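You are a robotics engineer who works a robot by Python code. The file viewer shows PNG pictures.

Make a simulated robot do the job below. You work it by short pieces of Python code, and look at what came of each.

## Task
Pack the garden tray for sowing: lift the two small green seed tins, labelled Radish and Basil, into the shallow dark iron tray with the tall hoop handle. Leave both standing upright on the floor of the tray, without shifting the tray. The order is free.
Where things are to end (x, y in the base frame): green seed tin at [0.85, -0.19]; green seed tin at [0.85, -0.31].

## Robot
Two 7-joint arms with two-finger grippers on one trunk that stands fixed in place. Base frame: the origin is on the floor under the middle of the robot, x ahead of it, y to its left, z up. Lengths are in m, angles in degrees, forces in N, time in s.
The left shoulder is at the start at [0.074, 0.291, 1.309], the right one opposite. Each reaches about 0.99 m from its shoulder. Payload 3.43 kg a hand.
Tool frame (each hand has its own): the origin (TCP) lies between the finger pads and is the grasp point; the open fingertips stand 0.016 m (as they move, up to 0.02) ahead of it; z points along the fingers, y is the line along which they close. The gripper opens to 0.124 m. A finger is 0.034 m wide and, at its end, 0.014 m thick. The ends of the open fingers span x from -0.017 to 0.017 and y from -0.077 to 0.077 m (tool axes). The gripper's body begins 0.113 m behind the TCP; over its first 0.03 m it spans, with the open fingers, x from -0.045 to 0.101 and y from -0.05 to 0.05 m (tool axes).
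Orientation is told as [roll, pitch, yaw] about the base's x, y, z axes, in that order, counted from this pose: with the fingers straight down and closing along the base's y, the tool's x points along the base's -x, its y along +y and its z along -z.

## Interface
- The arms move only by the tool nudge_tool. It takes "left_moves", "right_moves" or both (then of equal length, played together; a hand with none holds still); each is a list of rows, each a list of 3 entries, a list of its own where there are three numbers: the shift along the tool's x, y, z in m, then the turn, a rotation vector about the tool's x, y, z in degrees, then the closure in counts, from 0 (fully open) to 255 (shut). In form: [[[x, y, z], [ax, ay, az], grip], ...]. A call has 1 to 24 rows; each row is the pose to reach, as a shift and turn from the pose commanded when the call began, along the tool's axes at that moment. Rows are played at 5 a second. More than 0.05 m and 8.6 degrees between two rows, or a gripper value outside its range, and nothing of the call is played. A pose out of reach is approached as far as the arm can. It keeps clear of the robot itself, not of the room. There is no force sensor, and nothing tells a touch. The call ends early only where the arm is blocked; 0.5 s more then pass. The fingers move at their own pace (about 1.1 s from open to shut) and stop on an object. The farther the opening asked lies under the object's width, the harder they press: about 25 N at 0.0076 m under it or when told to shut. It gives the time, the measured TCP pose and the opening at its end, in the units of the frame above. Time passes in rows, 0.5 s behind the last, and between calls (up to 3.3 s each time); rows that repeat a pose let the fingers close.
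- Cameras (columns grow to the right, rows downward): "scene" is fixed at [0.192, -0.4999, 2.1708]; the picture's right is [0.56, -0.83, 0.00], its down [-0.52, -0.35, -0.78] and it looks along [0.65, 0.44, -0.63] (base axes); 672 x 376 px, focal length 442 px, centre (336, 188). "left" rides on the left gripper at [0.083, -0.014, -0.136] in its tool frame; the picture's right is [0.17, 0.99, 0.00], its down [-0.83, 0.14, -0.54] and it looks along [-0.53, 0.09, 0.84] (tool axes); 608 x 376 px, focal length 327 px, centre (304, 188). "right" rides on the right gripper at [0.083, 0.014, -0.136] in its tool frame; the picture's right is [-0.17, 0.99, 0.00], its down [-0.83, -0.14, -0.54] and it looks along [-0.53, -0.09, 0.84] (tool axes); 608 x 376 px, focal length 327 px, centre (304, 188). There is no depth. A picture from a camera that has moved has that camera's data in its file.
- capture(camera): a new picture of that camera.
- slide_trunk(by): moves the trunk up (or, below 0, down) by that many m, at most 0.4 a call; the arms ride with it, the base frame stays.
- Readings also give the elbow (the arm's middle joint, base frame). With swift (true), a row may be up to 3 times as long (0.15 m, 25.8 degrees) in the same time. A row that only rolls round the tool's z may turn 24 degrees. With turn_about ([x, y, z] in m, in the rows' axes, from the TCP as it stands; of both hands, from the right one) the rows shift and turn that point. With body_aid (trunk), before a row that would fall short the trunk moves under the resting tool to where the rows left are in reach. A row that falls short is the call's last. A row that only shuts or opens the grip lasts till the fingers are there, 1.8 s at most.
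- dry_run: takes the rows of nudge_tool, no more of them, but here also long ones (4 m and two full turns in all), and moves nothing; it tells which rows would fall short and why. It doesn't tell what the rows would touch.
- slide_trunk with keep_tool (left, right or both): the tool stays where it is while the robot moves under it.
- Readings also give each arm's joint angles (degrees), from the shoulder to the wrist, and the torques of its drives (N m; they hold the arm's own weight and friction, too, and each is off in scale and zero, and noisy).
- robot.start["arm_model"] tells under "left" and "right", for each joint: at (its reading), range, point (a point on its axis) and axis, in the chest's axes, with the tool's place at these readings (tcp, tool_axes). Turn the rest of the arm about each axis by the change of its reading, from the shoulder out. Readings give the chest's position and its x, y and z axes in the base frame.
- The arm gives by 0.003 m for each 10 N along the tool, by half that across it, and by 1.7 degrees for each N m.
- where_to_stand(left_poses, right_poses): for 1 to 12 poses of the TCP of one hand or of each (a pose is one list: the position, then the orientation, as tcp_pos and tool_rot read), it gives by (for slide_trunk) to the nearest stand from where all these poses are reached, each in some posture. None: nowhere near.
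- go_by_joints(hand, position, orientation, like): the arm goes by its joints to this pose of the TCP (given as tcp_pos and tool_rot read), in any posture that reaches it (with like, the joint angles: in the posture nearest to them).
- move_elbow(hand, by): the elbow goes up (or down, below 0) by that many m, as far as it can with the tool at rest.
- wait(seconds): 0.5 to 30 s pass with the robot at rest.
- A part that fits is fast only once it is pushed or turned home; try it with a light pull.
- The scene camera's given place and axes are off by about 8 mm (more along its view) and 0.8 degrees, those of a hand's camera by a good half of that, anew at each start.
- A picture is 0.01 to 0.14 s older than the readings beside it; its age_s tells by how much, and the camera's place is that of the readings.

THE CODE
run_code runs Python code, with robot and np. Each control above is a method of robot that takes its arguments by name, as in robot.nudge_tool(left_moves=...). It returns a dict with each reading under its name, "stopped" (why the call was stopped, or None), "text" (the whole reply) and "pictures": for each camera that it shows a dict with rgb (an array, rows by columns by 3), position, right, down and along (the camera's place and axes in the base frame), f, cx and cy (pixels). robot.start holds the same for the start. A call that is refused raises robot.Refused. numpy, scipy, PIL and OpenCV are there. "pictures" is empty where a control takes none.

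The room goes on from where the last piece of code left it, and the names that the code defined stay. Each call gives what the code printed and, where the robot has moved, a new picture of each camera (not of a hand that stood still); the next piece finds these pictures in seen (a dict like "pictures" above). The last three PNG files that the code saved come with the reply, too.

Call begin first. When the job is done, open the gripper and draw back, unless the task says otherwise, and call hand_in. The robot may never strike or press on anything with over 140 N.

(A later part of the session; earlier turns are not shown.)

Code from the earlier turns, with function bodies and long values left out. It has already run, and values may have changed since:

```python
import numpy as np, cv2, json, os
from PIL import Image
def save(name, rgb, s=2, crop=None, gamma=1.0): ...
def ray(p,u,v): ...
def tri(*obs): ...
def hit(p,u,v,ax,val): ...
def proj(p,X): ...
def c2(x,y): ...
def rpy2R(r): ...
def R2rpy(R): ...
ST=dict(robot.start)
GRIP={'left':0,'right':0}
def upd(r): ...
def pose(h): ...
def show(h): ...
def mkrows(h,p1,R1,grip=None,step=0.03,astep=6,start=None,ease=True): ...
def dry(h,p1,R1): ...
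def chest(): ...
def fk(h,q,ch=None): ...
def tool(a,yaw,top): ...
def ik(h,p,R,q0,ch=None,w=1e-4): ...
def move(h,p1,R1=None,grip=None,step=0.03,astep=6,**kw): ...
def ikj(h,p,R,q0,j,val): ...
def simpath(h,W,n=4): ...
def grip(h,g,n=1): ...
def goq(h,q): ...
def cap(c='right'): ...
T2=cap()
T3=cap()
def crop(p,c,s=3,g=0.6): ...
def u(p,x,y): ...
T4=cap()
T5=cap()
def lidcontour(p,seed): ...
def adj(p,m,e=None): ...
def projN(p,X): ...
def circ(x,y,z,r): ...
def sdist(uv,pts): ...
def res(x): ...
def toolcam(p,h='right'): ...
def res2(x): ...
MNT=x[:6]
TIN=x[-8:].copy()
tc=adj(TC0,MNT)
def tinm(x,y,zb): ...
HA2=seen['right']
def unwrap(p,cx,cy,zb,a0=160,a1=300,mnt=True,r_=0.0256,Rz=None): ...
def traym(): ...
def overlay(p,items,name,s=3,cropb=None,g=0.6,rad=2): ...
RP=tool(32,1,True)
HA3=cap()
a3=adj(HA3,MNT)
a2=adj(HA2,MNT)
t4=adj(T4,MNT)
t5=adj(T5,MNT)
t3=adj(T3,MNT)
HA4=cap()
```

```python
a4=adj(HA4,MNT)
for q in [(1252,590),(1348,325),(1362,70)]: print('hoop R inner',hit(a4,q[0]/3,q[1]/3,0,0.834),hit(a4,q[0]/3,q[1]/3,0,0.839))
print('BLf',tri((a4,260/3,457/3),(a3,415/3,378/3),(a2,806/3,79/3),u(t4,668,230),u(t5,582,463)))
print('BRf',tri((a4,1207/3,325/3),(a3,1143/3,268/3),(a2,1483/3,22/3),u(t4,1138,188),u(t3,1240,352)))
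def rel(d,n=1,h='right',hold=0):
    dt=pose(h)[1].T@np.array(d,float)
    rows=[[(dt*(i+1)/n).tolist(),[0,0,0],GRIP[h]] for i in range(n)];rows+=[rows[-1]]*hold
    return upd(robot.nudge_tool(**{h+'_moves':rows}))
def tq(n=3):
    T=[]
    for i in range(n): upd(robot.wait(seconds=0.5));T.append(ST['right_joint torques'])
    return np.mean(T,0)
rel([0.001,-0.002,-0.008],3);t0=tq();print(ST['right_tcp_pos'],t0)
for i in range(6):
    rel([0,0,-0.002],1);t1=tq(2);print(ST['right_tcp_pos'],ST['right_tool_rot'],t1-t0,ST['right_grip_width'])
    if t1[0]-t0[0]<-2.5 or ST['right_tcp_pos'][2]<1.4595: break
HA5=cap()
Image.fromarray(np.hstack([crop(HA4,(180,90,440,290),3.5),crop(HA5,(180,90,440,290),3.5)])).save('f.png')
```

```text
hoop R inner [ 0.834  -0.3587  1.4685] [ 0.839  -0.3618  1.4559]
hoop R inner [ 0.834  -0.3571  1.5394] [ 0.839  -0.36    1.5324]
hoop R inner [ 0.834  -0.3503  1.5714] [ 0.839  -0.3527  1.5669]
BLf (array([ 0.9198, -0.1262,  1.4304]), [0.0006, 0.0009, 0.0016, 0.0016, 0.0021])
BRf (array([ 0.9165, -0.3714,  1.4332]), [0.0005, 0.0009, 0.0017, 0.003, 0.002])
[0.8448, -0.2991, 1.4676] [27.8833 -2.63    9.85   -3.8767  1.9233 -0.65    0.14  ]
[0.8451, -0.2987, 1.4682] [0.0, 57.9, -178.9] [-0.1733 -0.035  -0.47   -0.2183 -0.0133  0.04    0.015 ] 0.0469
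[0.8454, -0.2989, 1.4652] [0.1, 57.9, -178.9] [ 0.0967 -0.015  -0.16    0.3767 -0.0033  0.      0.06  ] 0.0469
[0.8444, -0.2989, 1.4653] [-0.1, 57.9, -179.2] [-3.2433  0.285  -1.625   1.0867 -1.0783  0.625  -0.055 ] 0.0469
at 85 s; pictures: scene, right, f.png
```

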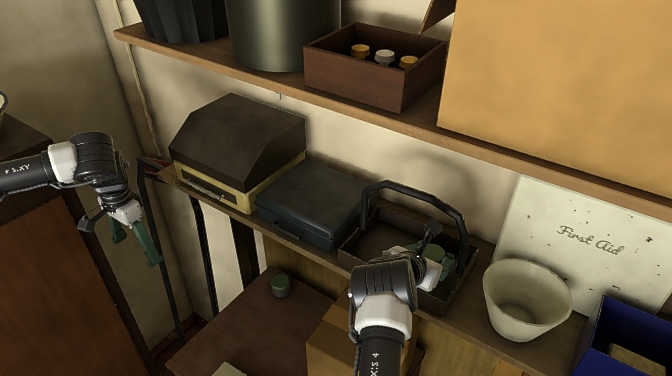

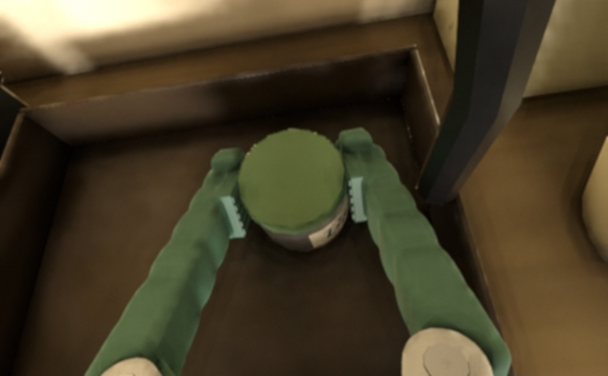

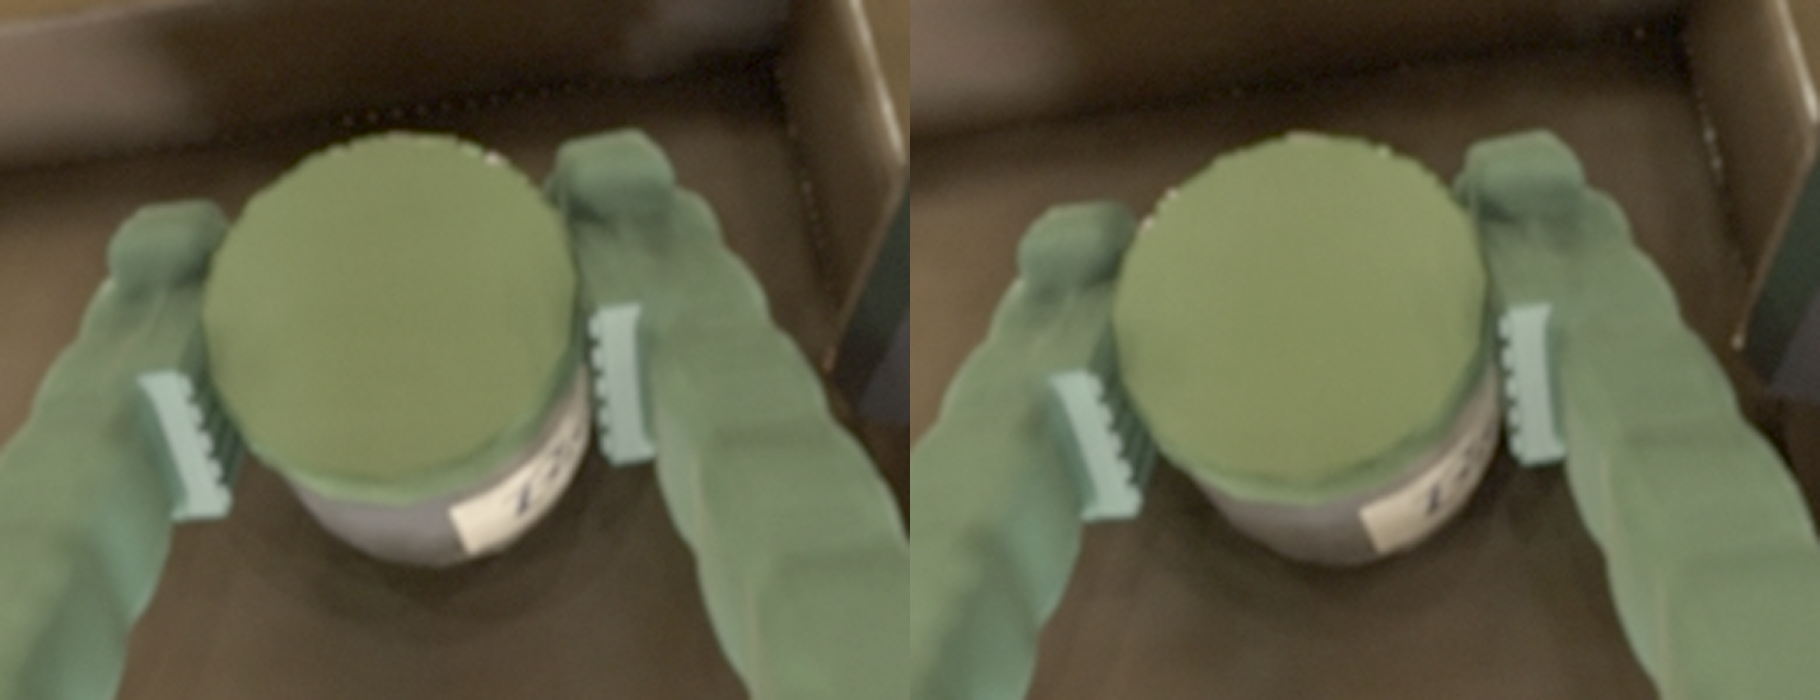

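```python
grip('right',146);grip('right',131);t1=tq(2);print(ST['right_tcp_pos'],t1-t0)
HA6=cap()
overlay(HA6,traym()+tinm(.8445,-.299,1.435),'o.png',rad=2)
```

```text
grip 146 0.0532 None
grip 131 0.0601 None
[0.845, -0.3001, 1.4645] [-0.1683  0.12   -0.145   0.3467 -0.1533  0.11    0.035 ]
at 88 s; pictures: scene, right, o.png
```

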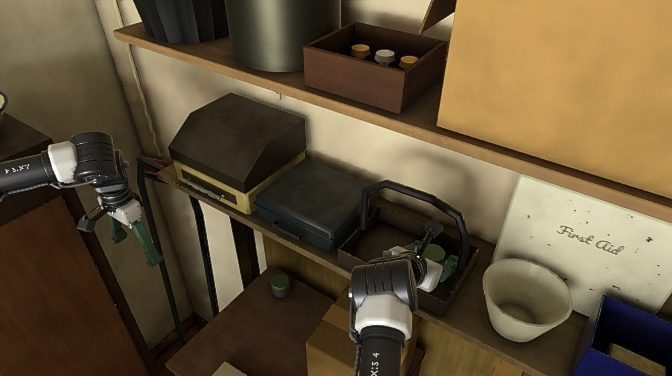

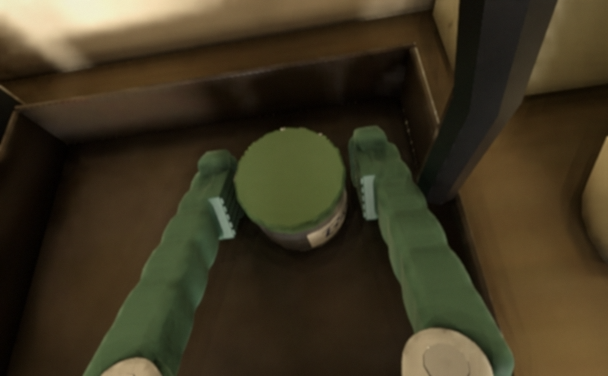

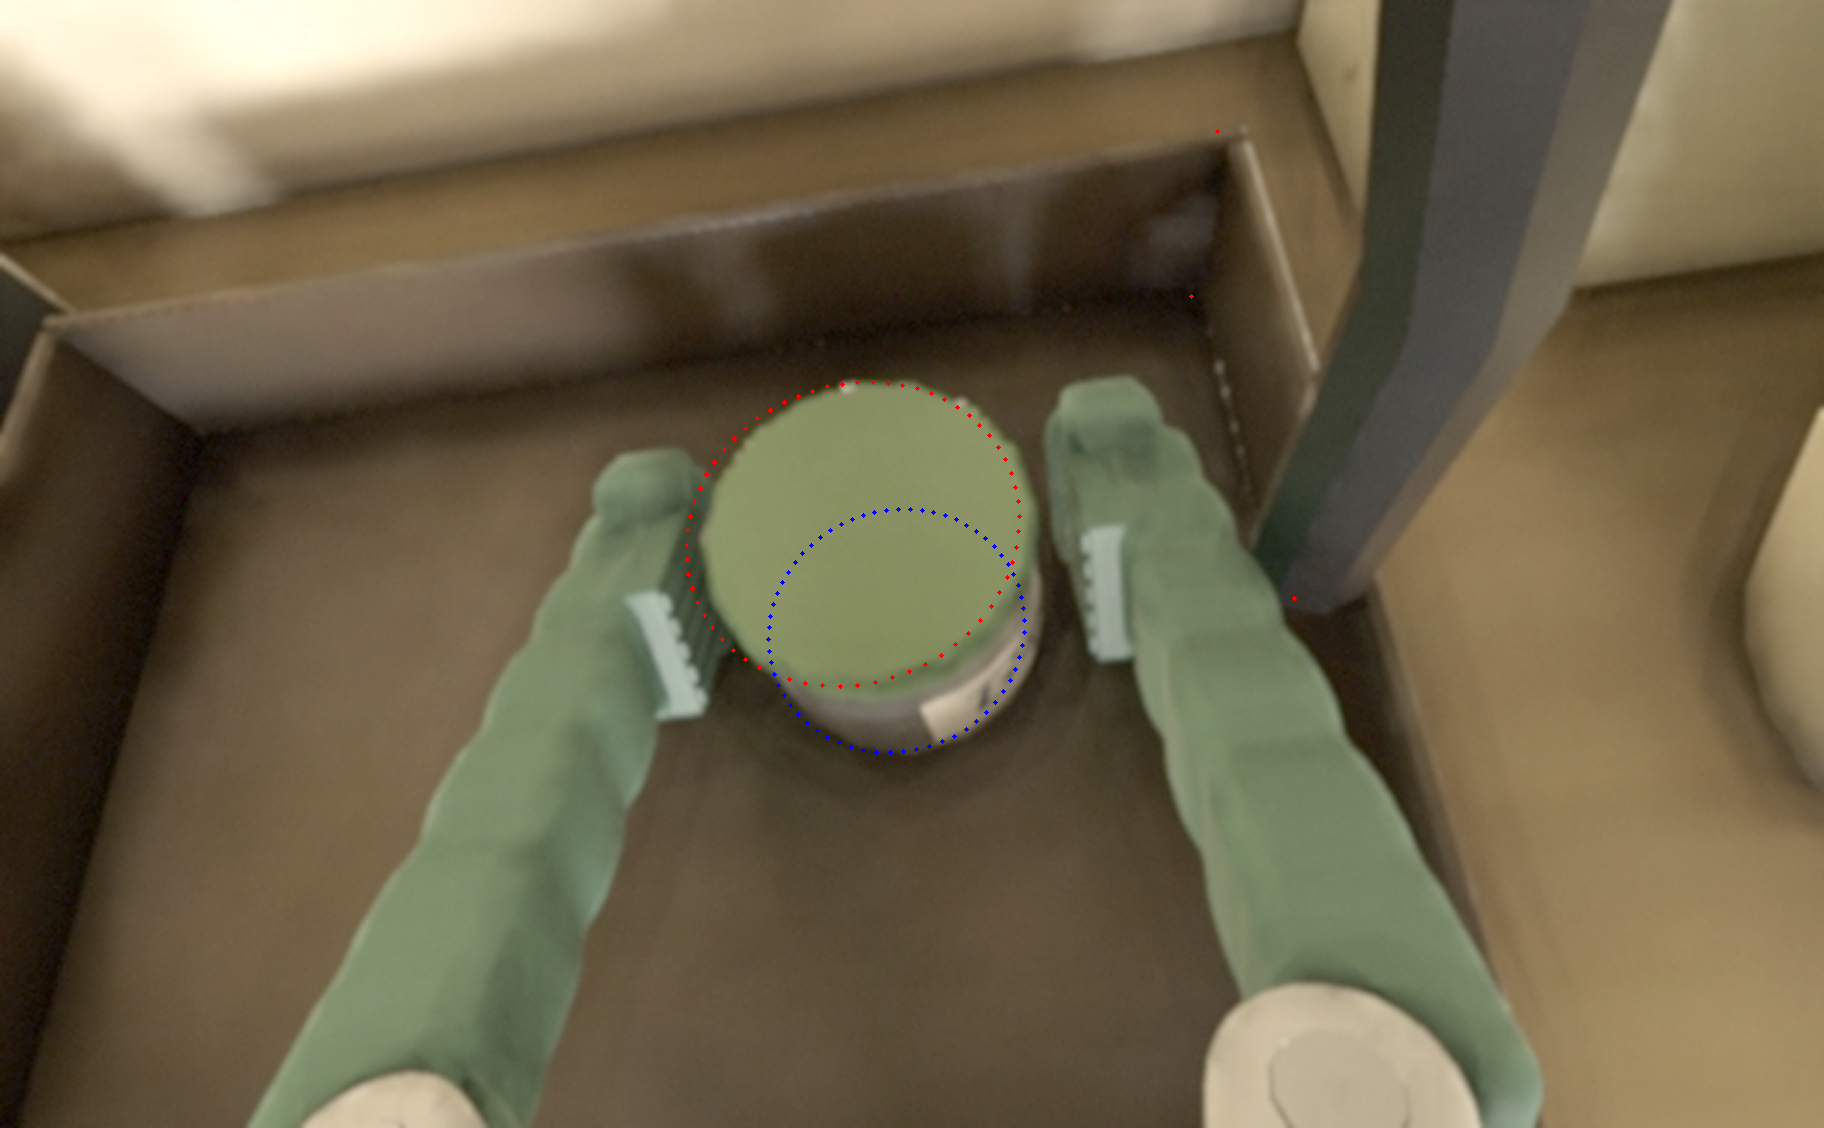

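```python
rel([-0.030,0.001,0.035],8);show('right')
r=move('right',[.76,-.29,1.535],RP,step=0.015)
r=move('right',[.66,-.22,1.55],tool(32,8,True),step=0.025)
HA7=cap();overlay(HA7,traym()+tinm(.8445,-.301,1.435),'o.png',rad=2)
```

```text
right [0.8136, -0.2989, 1.4976] [0.2, 57.7, -178.7] w 0.0601 q [125.9, 29.8, -98.2, 66.4, -57.7, -13.7, -56.4] elb [0.3221, -0.4565, 1.597] tq [26.24, -2.53, 10.01, -3.32, 1.58, -0.68, 0.11] stopped None t 89.6
right [0.7596, -0.291, 1.5372] [0.3, 57.9, -178.8] w 0.0601 q [132.2, 33.4, -96.9, 77.6, -65.1, -14.7, -48.6] elb [0.2925, -0.4749, 1.6225] tq [22.8, -4.33, 9.67, -4.82, 1.48, -0.67, 0.11] stopped None t 91.3
right [0.6623, -0.2182, 1.548] [0.3, 58.3, -172.0] w 0.0601 q [136.0, 36.2, -90.8, 98.0, -73.3, -14.7, -35.7] elb [0.2705, -0.4907, 1.6366] tq [20.11, -3.71, 9.68, -6.15, 1.18, -0.82, 0.04] stopped None t 92.9
at 93 s; pictures: scene, right, o.png
```

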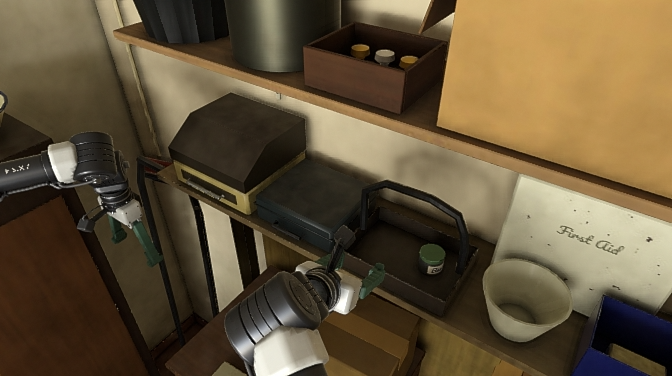

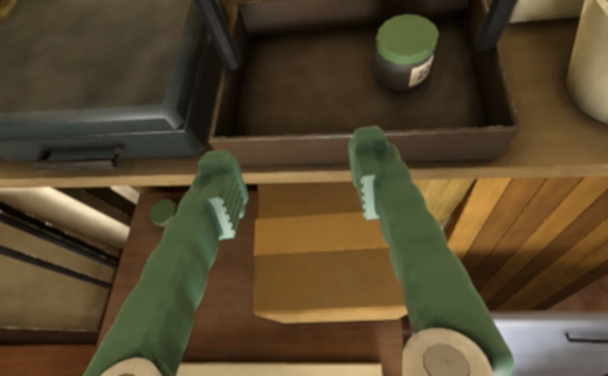

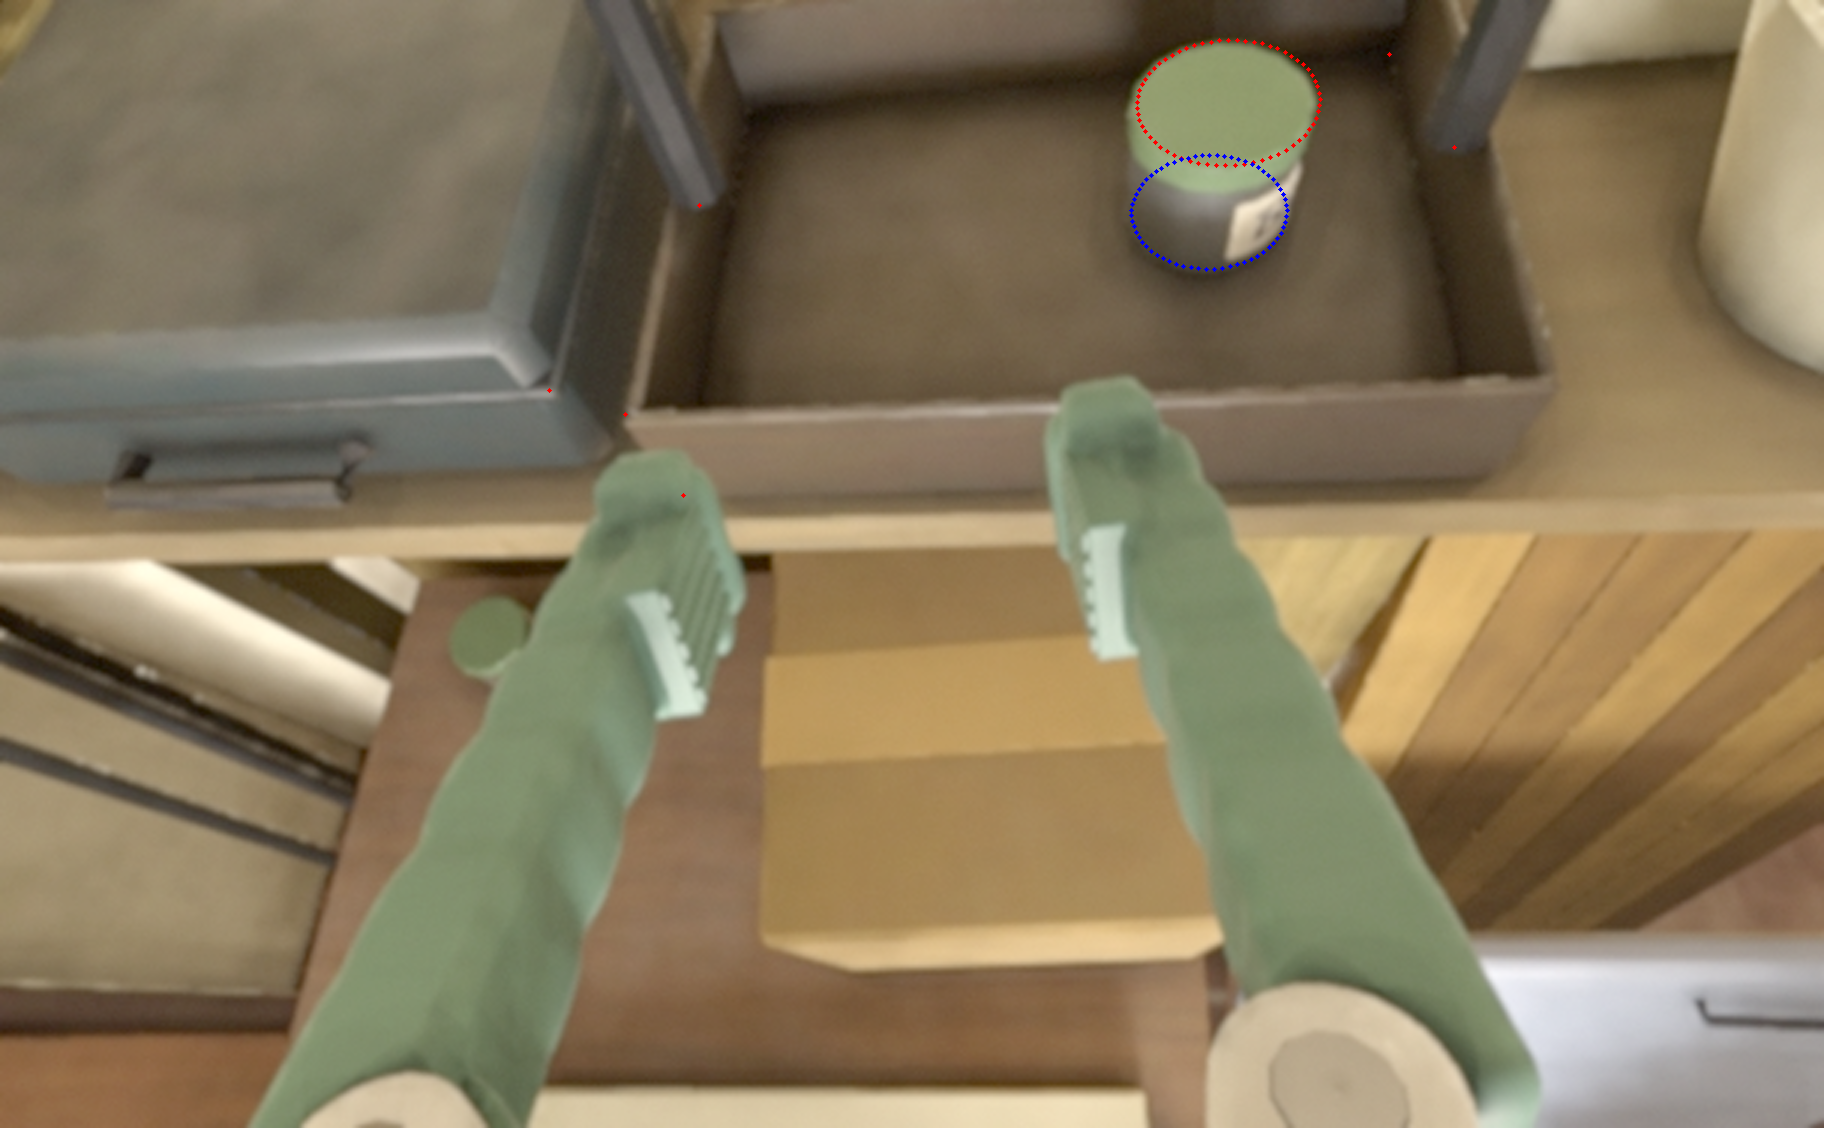

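```python
grip('right',95)
RB=tool(32,24,True)
gB=np.array([TIN[2],TIN[3],1.1213])
for p_,R_ in [([.62,-.06,1.41],tool(32,14,True)),([.63,.03,1.22],tool(32,22,True)),(gB-0.075*RB[:,2],RB)]:
    d=dry('right',p_,R_)
    if 'every row' not in d['text']: break
    r=move('right',p_,R_,step=0.025,astep=4)
dry('right',gB,RB)
upd(robot.wait(seconds=0.5))
PB=cap();overlay(PB,tinm(TIN[2],TIN[3],TIN[7]),'o.png')
```

```text
grip 95 0.0771 None
every row is in reach
right [0.6162, -0.0591, 1.4103] [-0.3, 57.9, -166.2] w 0.0771 q [127.5, 21.8, -95.1, 110.8, -71.0, -29.2, -15.4] elb [0.3361, -0.4021, 1.6137] tq [21.39, 0.14, 10.2, -4.8, 0.59, -1.03, 0.14] stopped None t 95.9
every row is in reach
right [0.6308, 0.0304, 1.2217] [0.2, 58.2, -157.9] w 0.0771 q [108.2, 13.2, -106.8, 103.2, -45.6, -46.4, -33.6] elb [0.3881, -0.3485, 1.4968] tq [24.56, 1.34, 11.82, -2.78, 0.93, -1.05, 0.13] stopped None t 98.3
every row is in reach
right [0.7501, 0.1006, 1.1616] [-0.6, 57.6, -156.6] w 0.0771 q [99.6, -0.8, -111.8, 66.5, -26.4, -29.6, -53.6] elb [0.3964, -0.256, 1.4339] tq [26.96, 0.4, 9.41, -3.33, 1.72, -0.73, 0.18] stopped None t 100.3
every row is in reach
at 101 s; pictures: scene, right, o.png
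```

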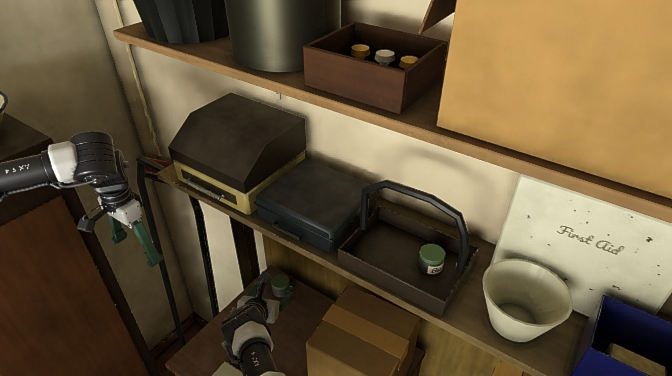

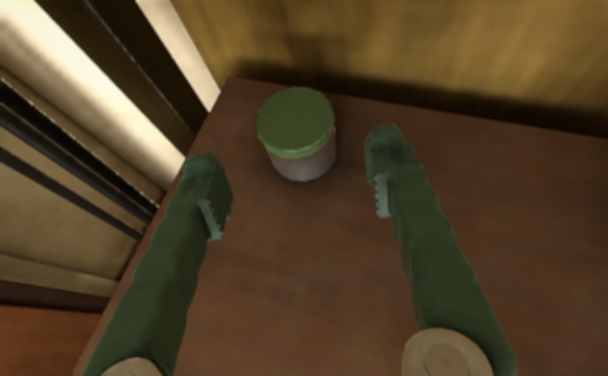

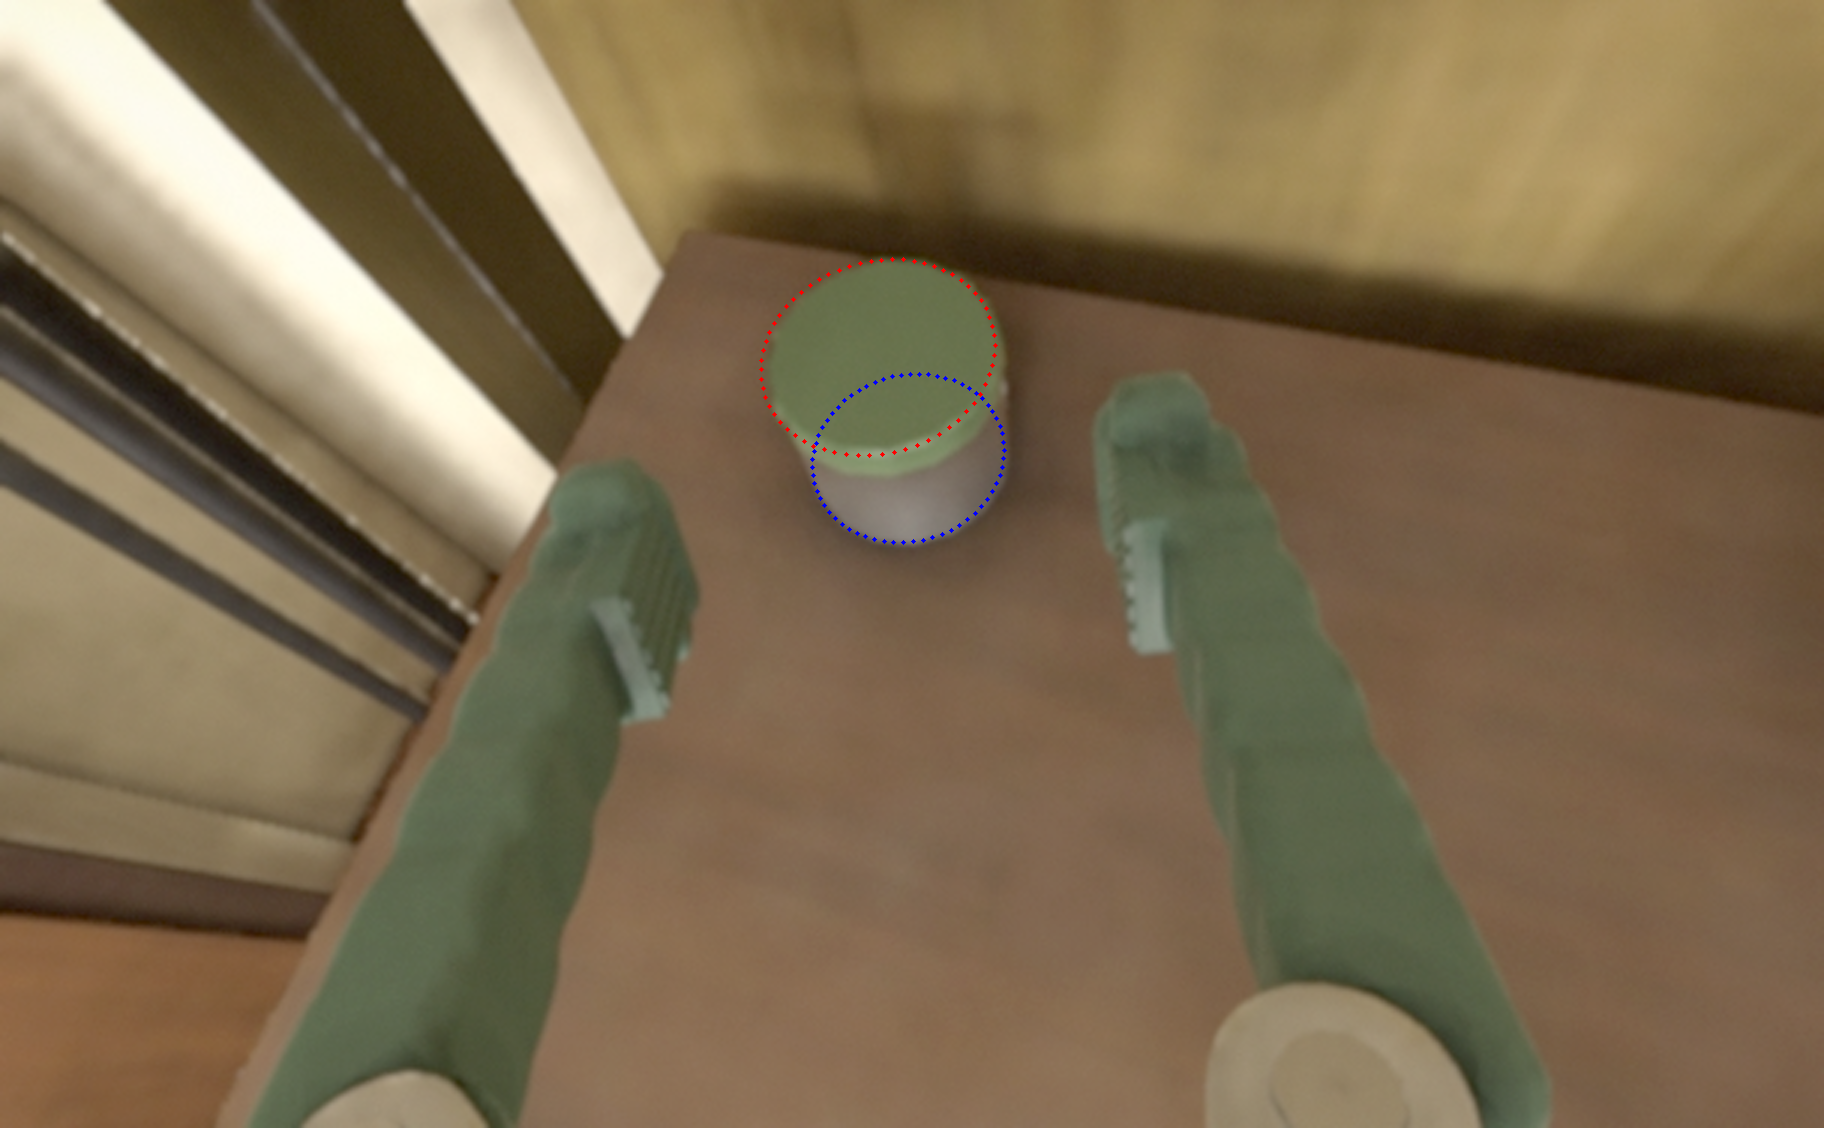

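```python
r=move('right',gB+[0,-0.0005,0.001],RB,step=0.012,astep=4)
upd(robot.wait(seconds=0.5));show('right')
PB2=cap();overlay(PB2,tinm(TIN[2],TIN[3],TIN[7]),'o.png')
```

```text
right [0.8074, 0.1293, 1.1213] [0.1, 58.1, -155.8] w 0.0771 q [91.6, -13.0, -114.8, 37.1, -20.2, -16.4, -61.2] elb [0.3771, -0.1736, 1.3803] tq [28.24, -1.37, 6.26, -3.63, 1.95, -0.63, 0.24] stopped None t 102.9
right [0.8075, 0.1292, 1.1213] [0.2, 58.2, -155.9] w 0.0771 q [91.6, -13.0, -114.8, 37.1, -20.1, -16.5, -61.2] elb [0.3771, -0.1736, 1.3803] tq [28.54, -1.84, 6.37, -3.97, 1.76, -0.54, 0.21] stopped None t 103.4
at 103 s; pictures: scene, right, o.png
```

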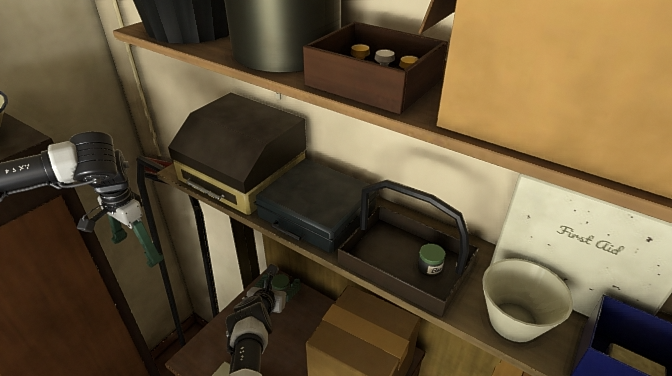

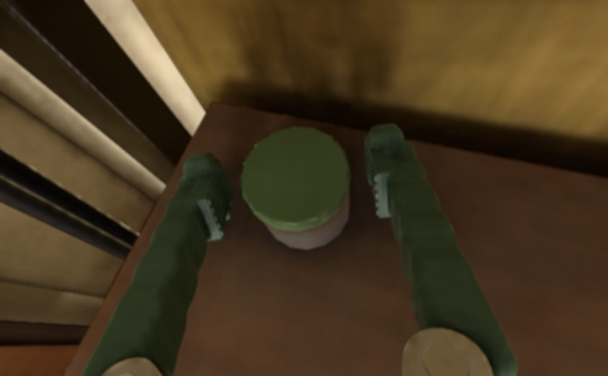

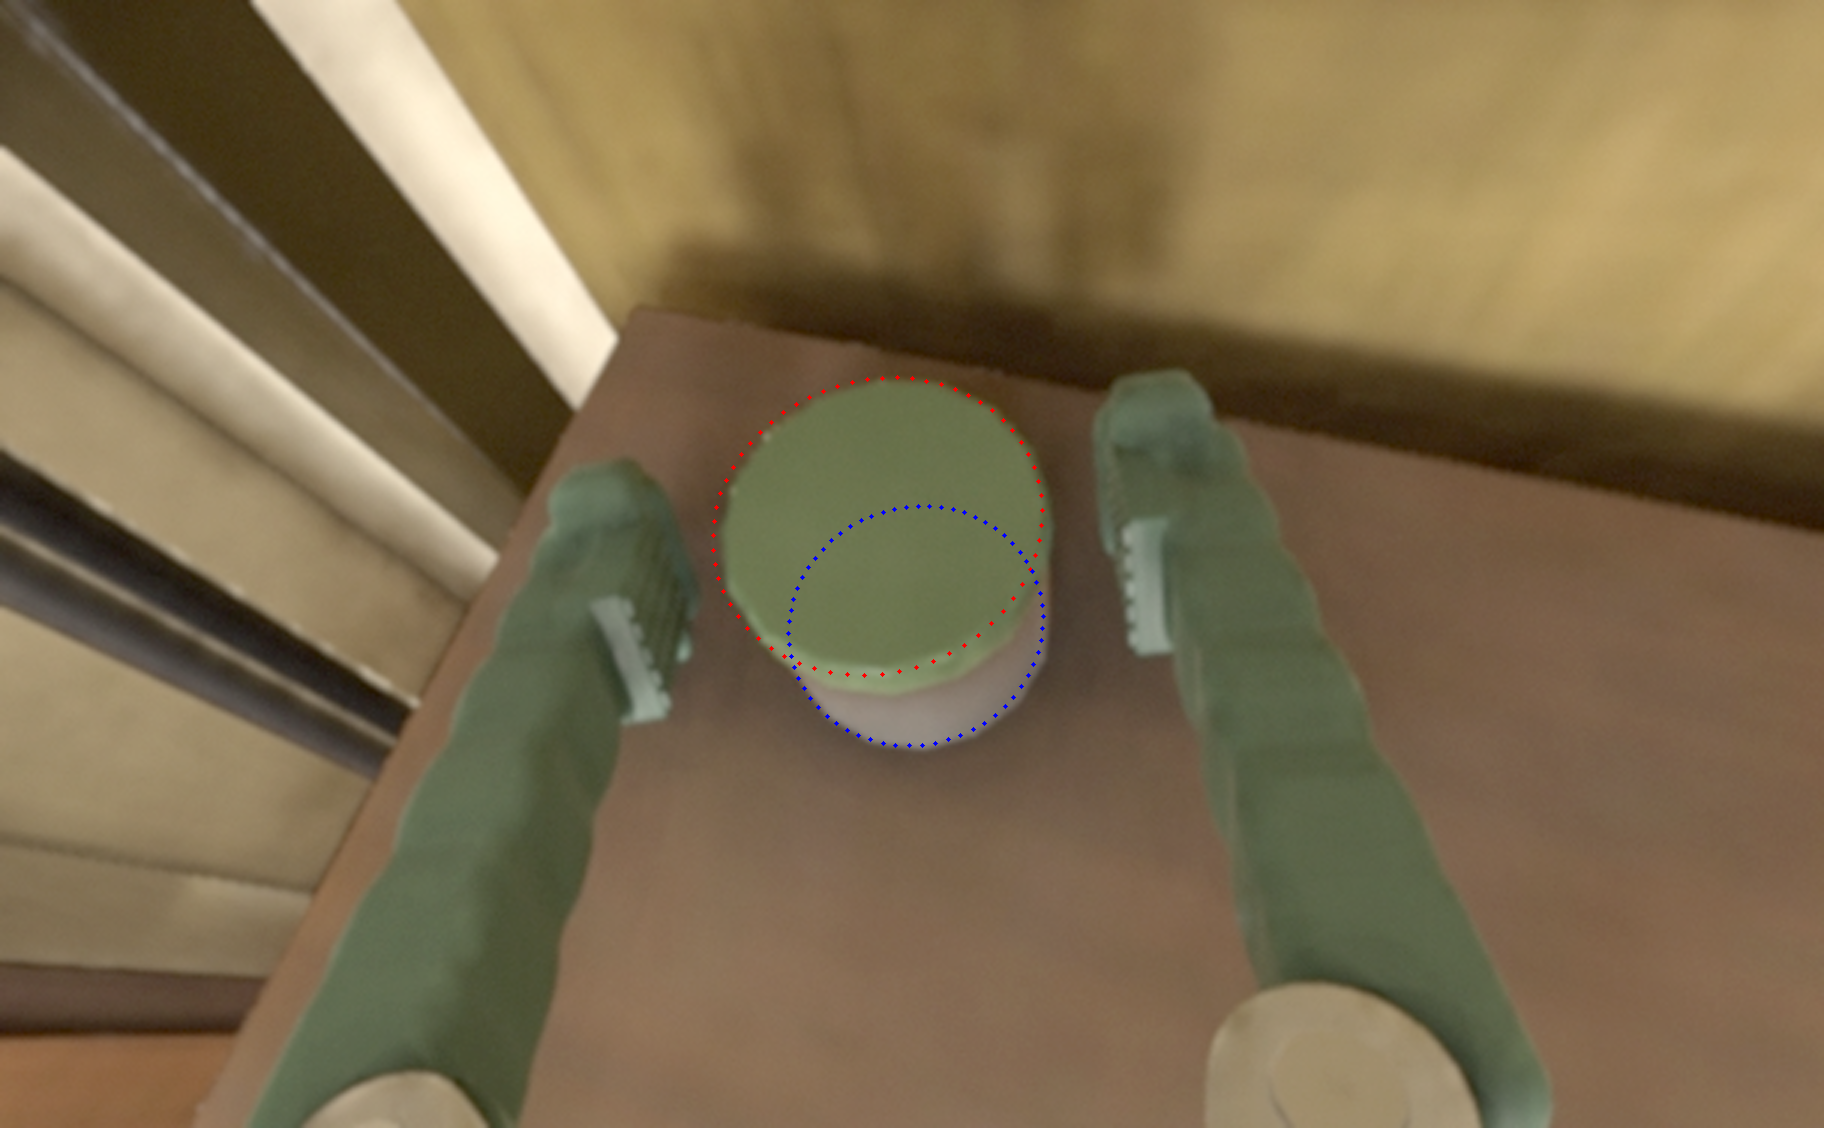

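```python
rel([0.001,-0.001,0]);show('right')
grip('right',135);grip('right',180,2);show('right')
GB=pose('right');HB0=cap()
r=move('right',GB[0]+[-0.005,-0.002,0.03],RB,step=0.01)
HB1=cap()
Image.fromarray(np.hstack([crop(HB0,(180,90,440,290),3.5),crop(HB1,(180,90,440,290),3.5)])).save('f.png')
```

```text
right [0.8088, 0.1278, 1.1211] [0.1, 58.2, -155.9] w 0.0771 q [91.5, -13.2, -114.8, 36.4, -20.1, -16.0, -61.4] elb [0.3731, -0.1755, 1.3778] tq [28.1, -1.91, 6.41, -4.21, 1.87, -0.56, 0.13] stopped None t 103.9
grip 135 0.058 None
grip 180 0.0465 None
right [0.8091, 0.128, 1.1219] [0.1, 58.1, -155.5] w 0.0465 q [91.5, -13.1, -114.9, 36.5, -19.9, -15.7, -61.6] elb [0.3712, -0.1782, 1.3835] tq [28.16, -1.42, 6.45, -4.02, 1.88, -0.52, 0.14] stopped None t 105.5
right [0.8018, 0.1249, 1.1507] [0.2, 58.2, -156.0] w 0.0465 q [95.3, -10.1, -112.8, 44.0, -23.1, -19.0, -59.6] elb [0.3826, -0.1942, 1.4077] tq [28.2, -0.68, 7.96, -4.92, 1.93, -0.62, 0.11] stopped None t 106.8
at 107 s; pictures: scene, right, f.png
```

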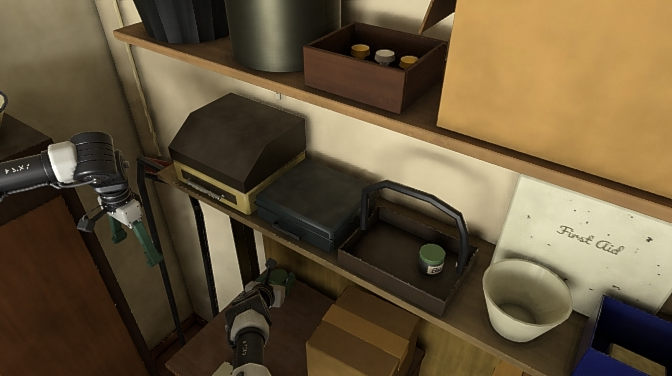

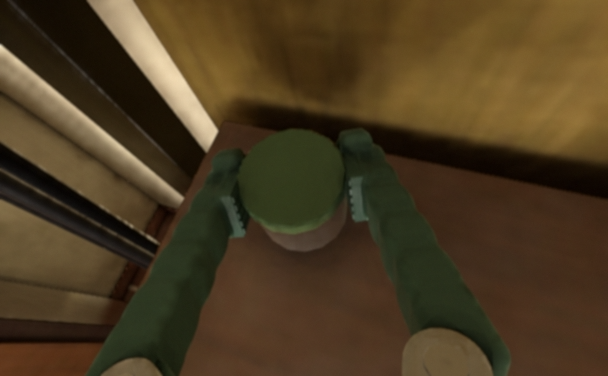

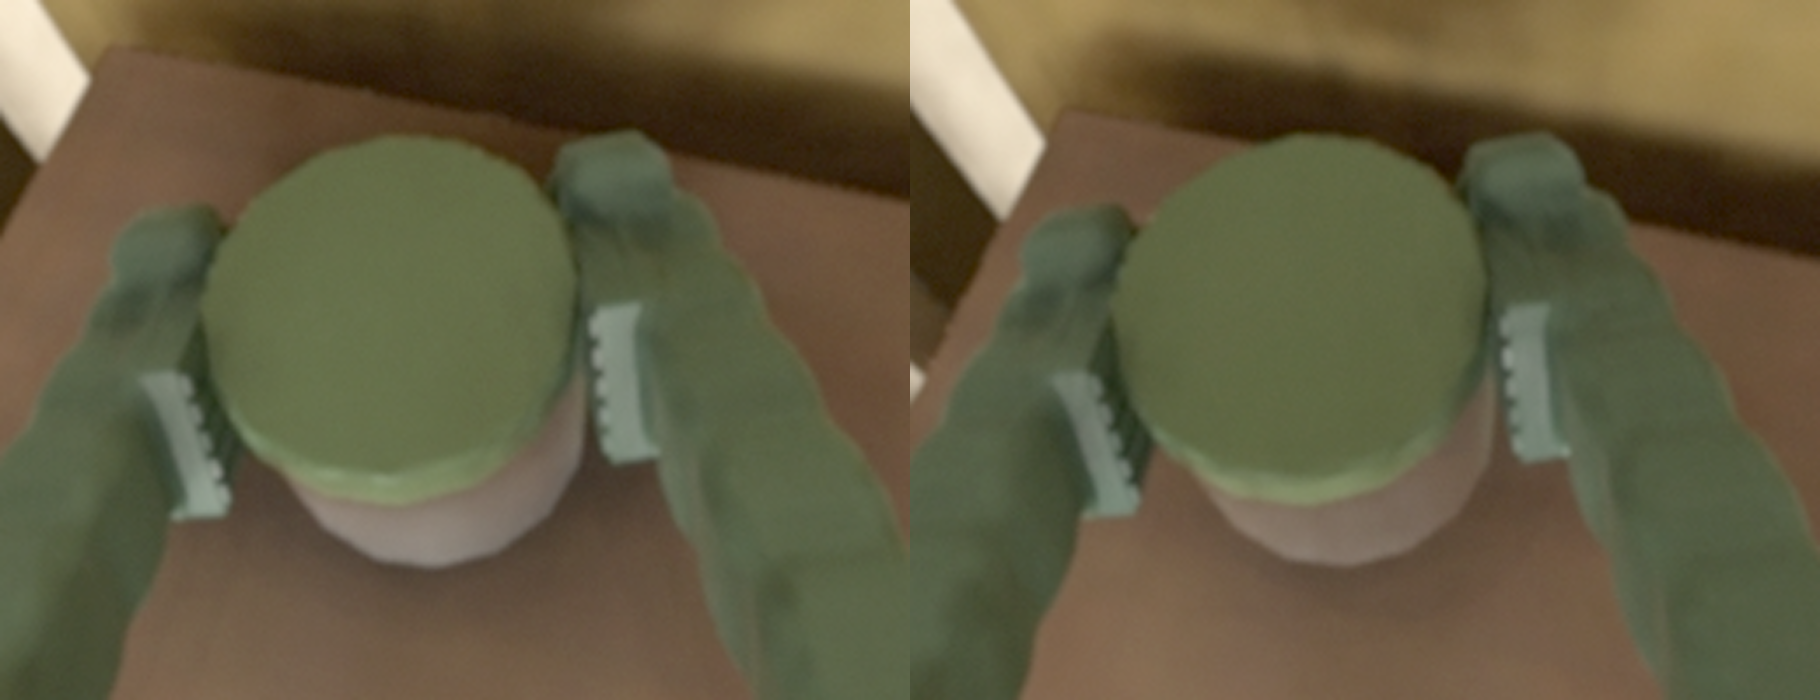

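```python
for p_,R_ in [([.63,.03,1.21],tool(32,22,True)),([.625,-.06,1.40],tool(32,14,True)),([.66,-.19,1.54],tool(32,7,True))]:
    d=dry('right',p_,R_)
    if 'every row' not in d['text']: break
    r=move('right',p_,R_,step=0.025,astep=4)
upd(robot.wait(seconds=0.5))
dry('right',[.845,-.198,1.465],tool(32,0,True))
HB2=cap();overlay(HB2,traym()+tinm(.8445,-.300,1.435),'o.png',rad=2)
```

```text
every row is in reach
right [0.6325, 0.03, 1.212] [-0.5, 58.0, -158.1] w 0.0465 q [106.7, 13.6, -107.2, 102.8, -43.5, -47.0, -35.6] elb [0.3891, -0.3536, 1.4886] tq [23.66, 0.17, 11.73, -2.56, 1.03, -0.92, 0.24] stopped None t 109.3
every row is in reach
right [0.6235, -0.0599, 1.4003] [0.1, 57.7, -166.3] w 0.0465 q [125.3, 21.3, -94.9, 109.5, -70.8, -30.6, -16.7] elb [0.3409, -0.4001, 1.6036] tq [22.65, -0.35, 10.54, -5.03, 0.57, -1.14, 0.11] stopped None t 111.6
every row is in reach
right [0.6579, -0.19, 1.5395] [0.2, 58.2, -172.5] w 0.0465 q [138.4, 32.7, -95.1, 99.0, -71.7, -14.6, -30.4] elb [0.2761, -0.4735, 1.6556] tq [20.13, -3.16, 9.88, -5.97, 1.11, -1.02, 0.14] stopped None t 113.9
every row is in reach
at 114 s; pictures: scene, right, o.png
```

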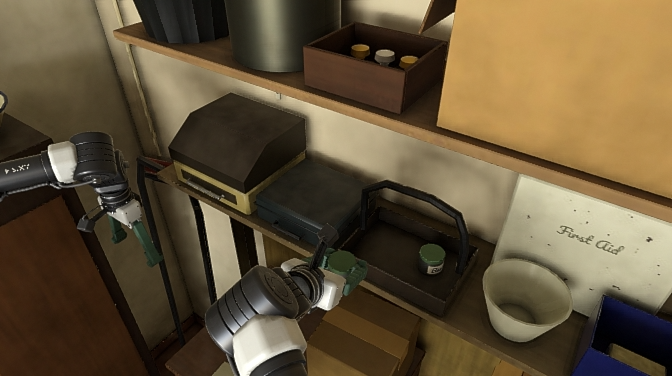

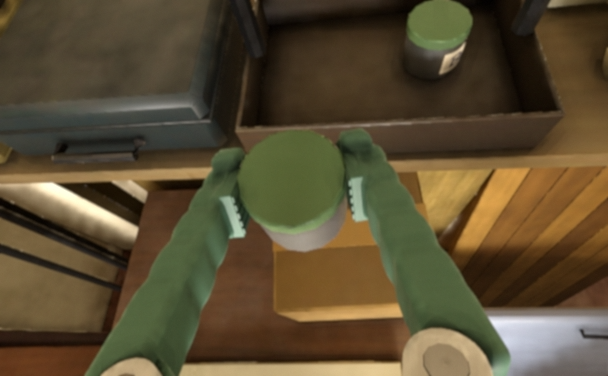

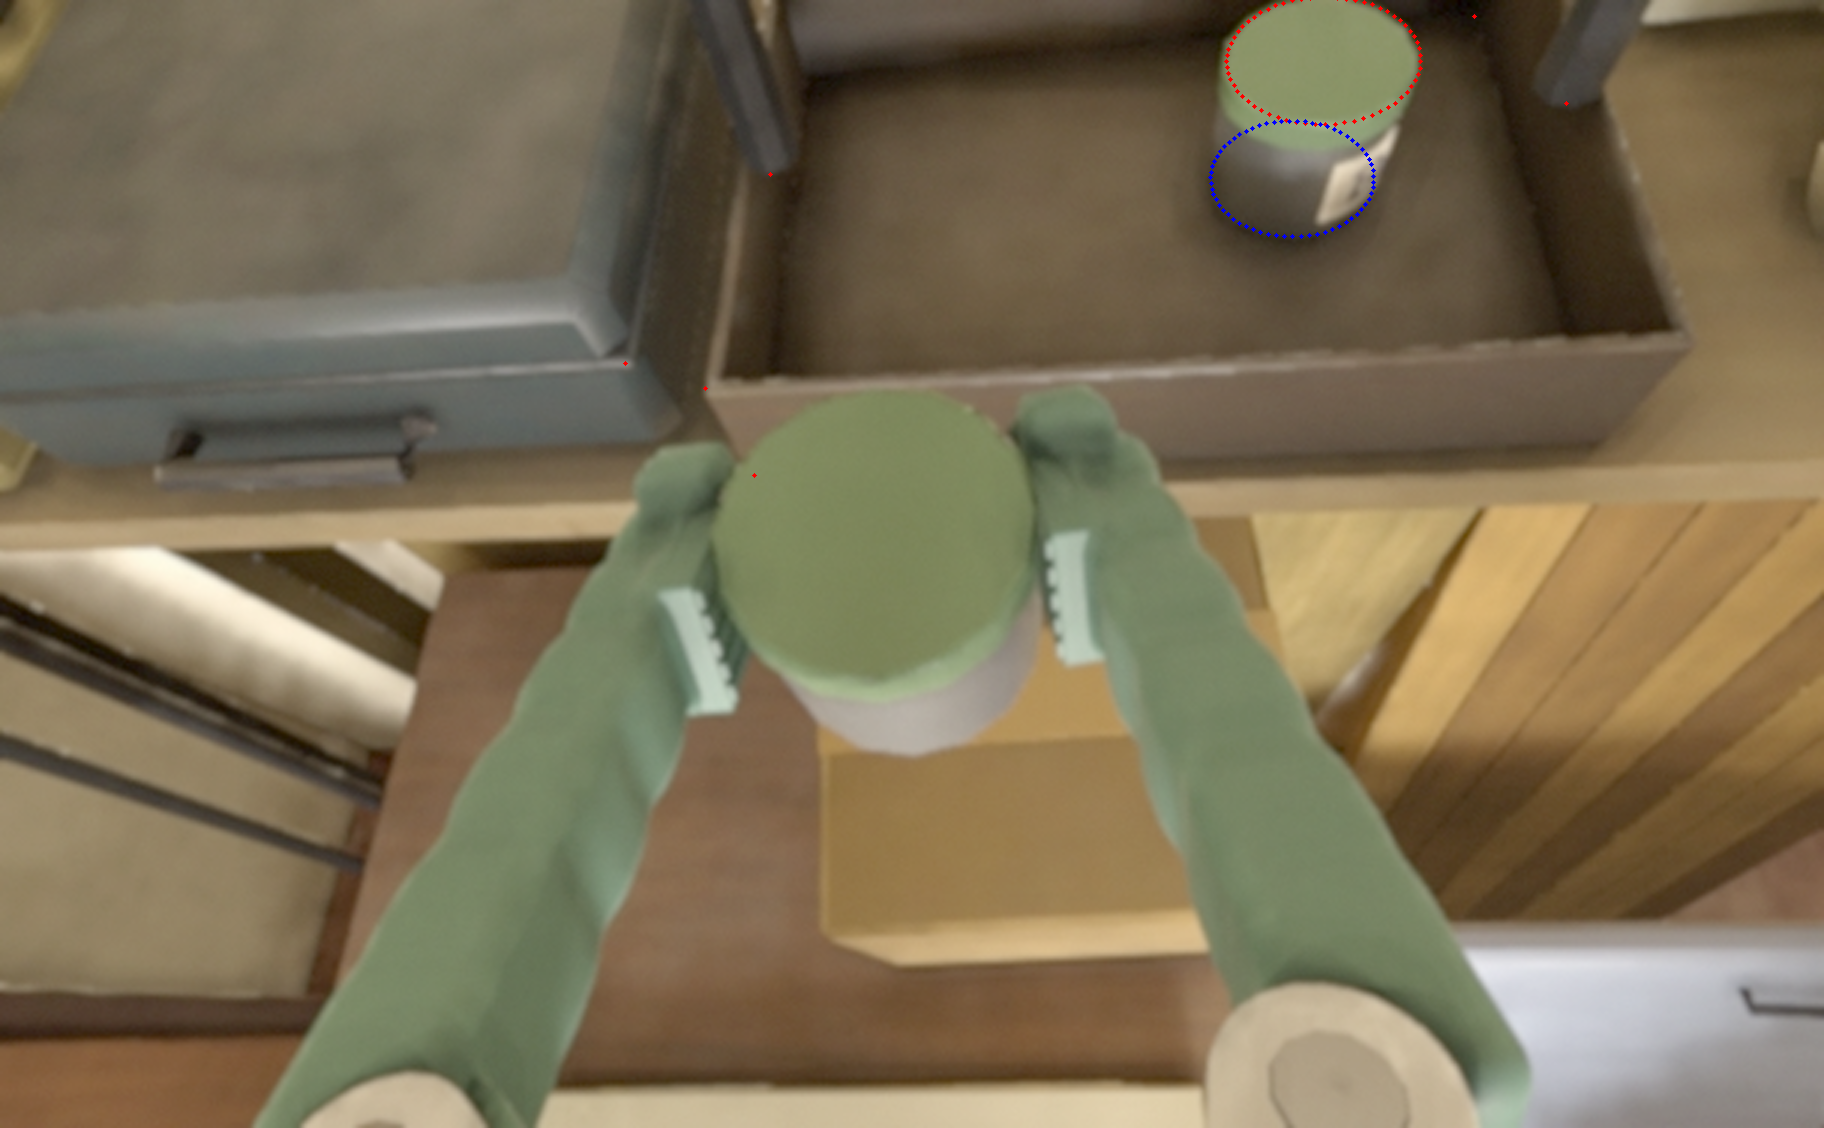

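```python
RP=tool(32,1,True)
r=move('right',[.785,-.200,1.527],RP,step=0.02,astep=3)
upd(robot.wait(seconds=0.5));show('right')
HB3=cap();overlay(HB3,traym()+tinm(.8445,-.300,1.435),'o.png',rad=2)
```

```text
right [0.7857, -0.1991, 1.5275] [-0.4, 58.1, -179.1] w 0.0465 q [131.9, 21.0, -100.8, 69.5, -62.4, -14.1, -43.4] elb [0.3247, -0.3986, 1.6366] tq [25.2, -1.1, 9.41, -4.56, 1.55, -0.98, 0.19] stopped None t 116.4
right [0.7858, -0.1989, 1.5271] [-0.4, 58.1, -179.3] w 0.0465 q [131.9, 21.0, -100.8, 69.5, -62.5, -14.1, -43.3] elb [0.3247, -0.3986, 1.6366] tq [25.9, -1.07, 9.65, -5.06, 1.43, -0.81, 0.13] stopped None t 116.9
at 117 s; pictures: scene, right, o.png
```

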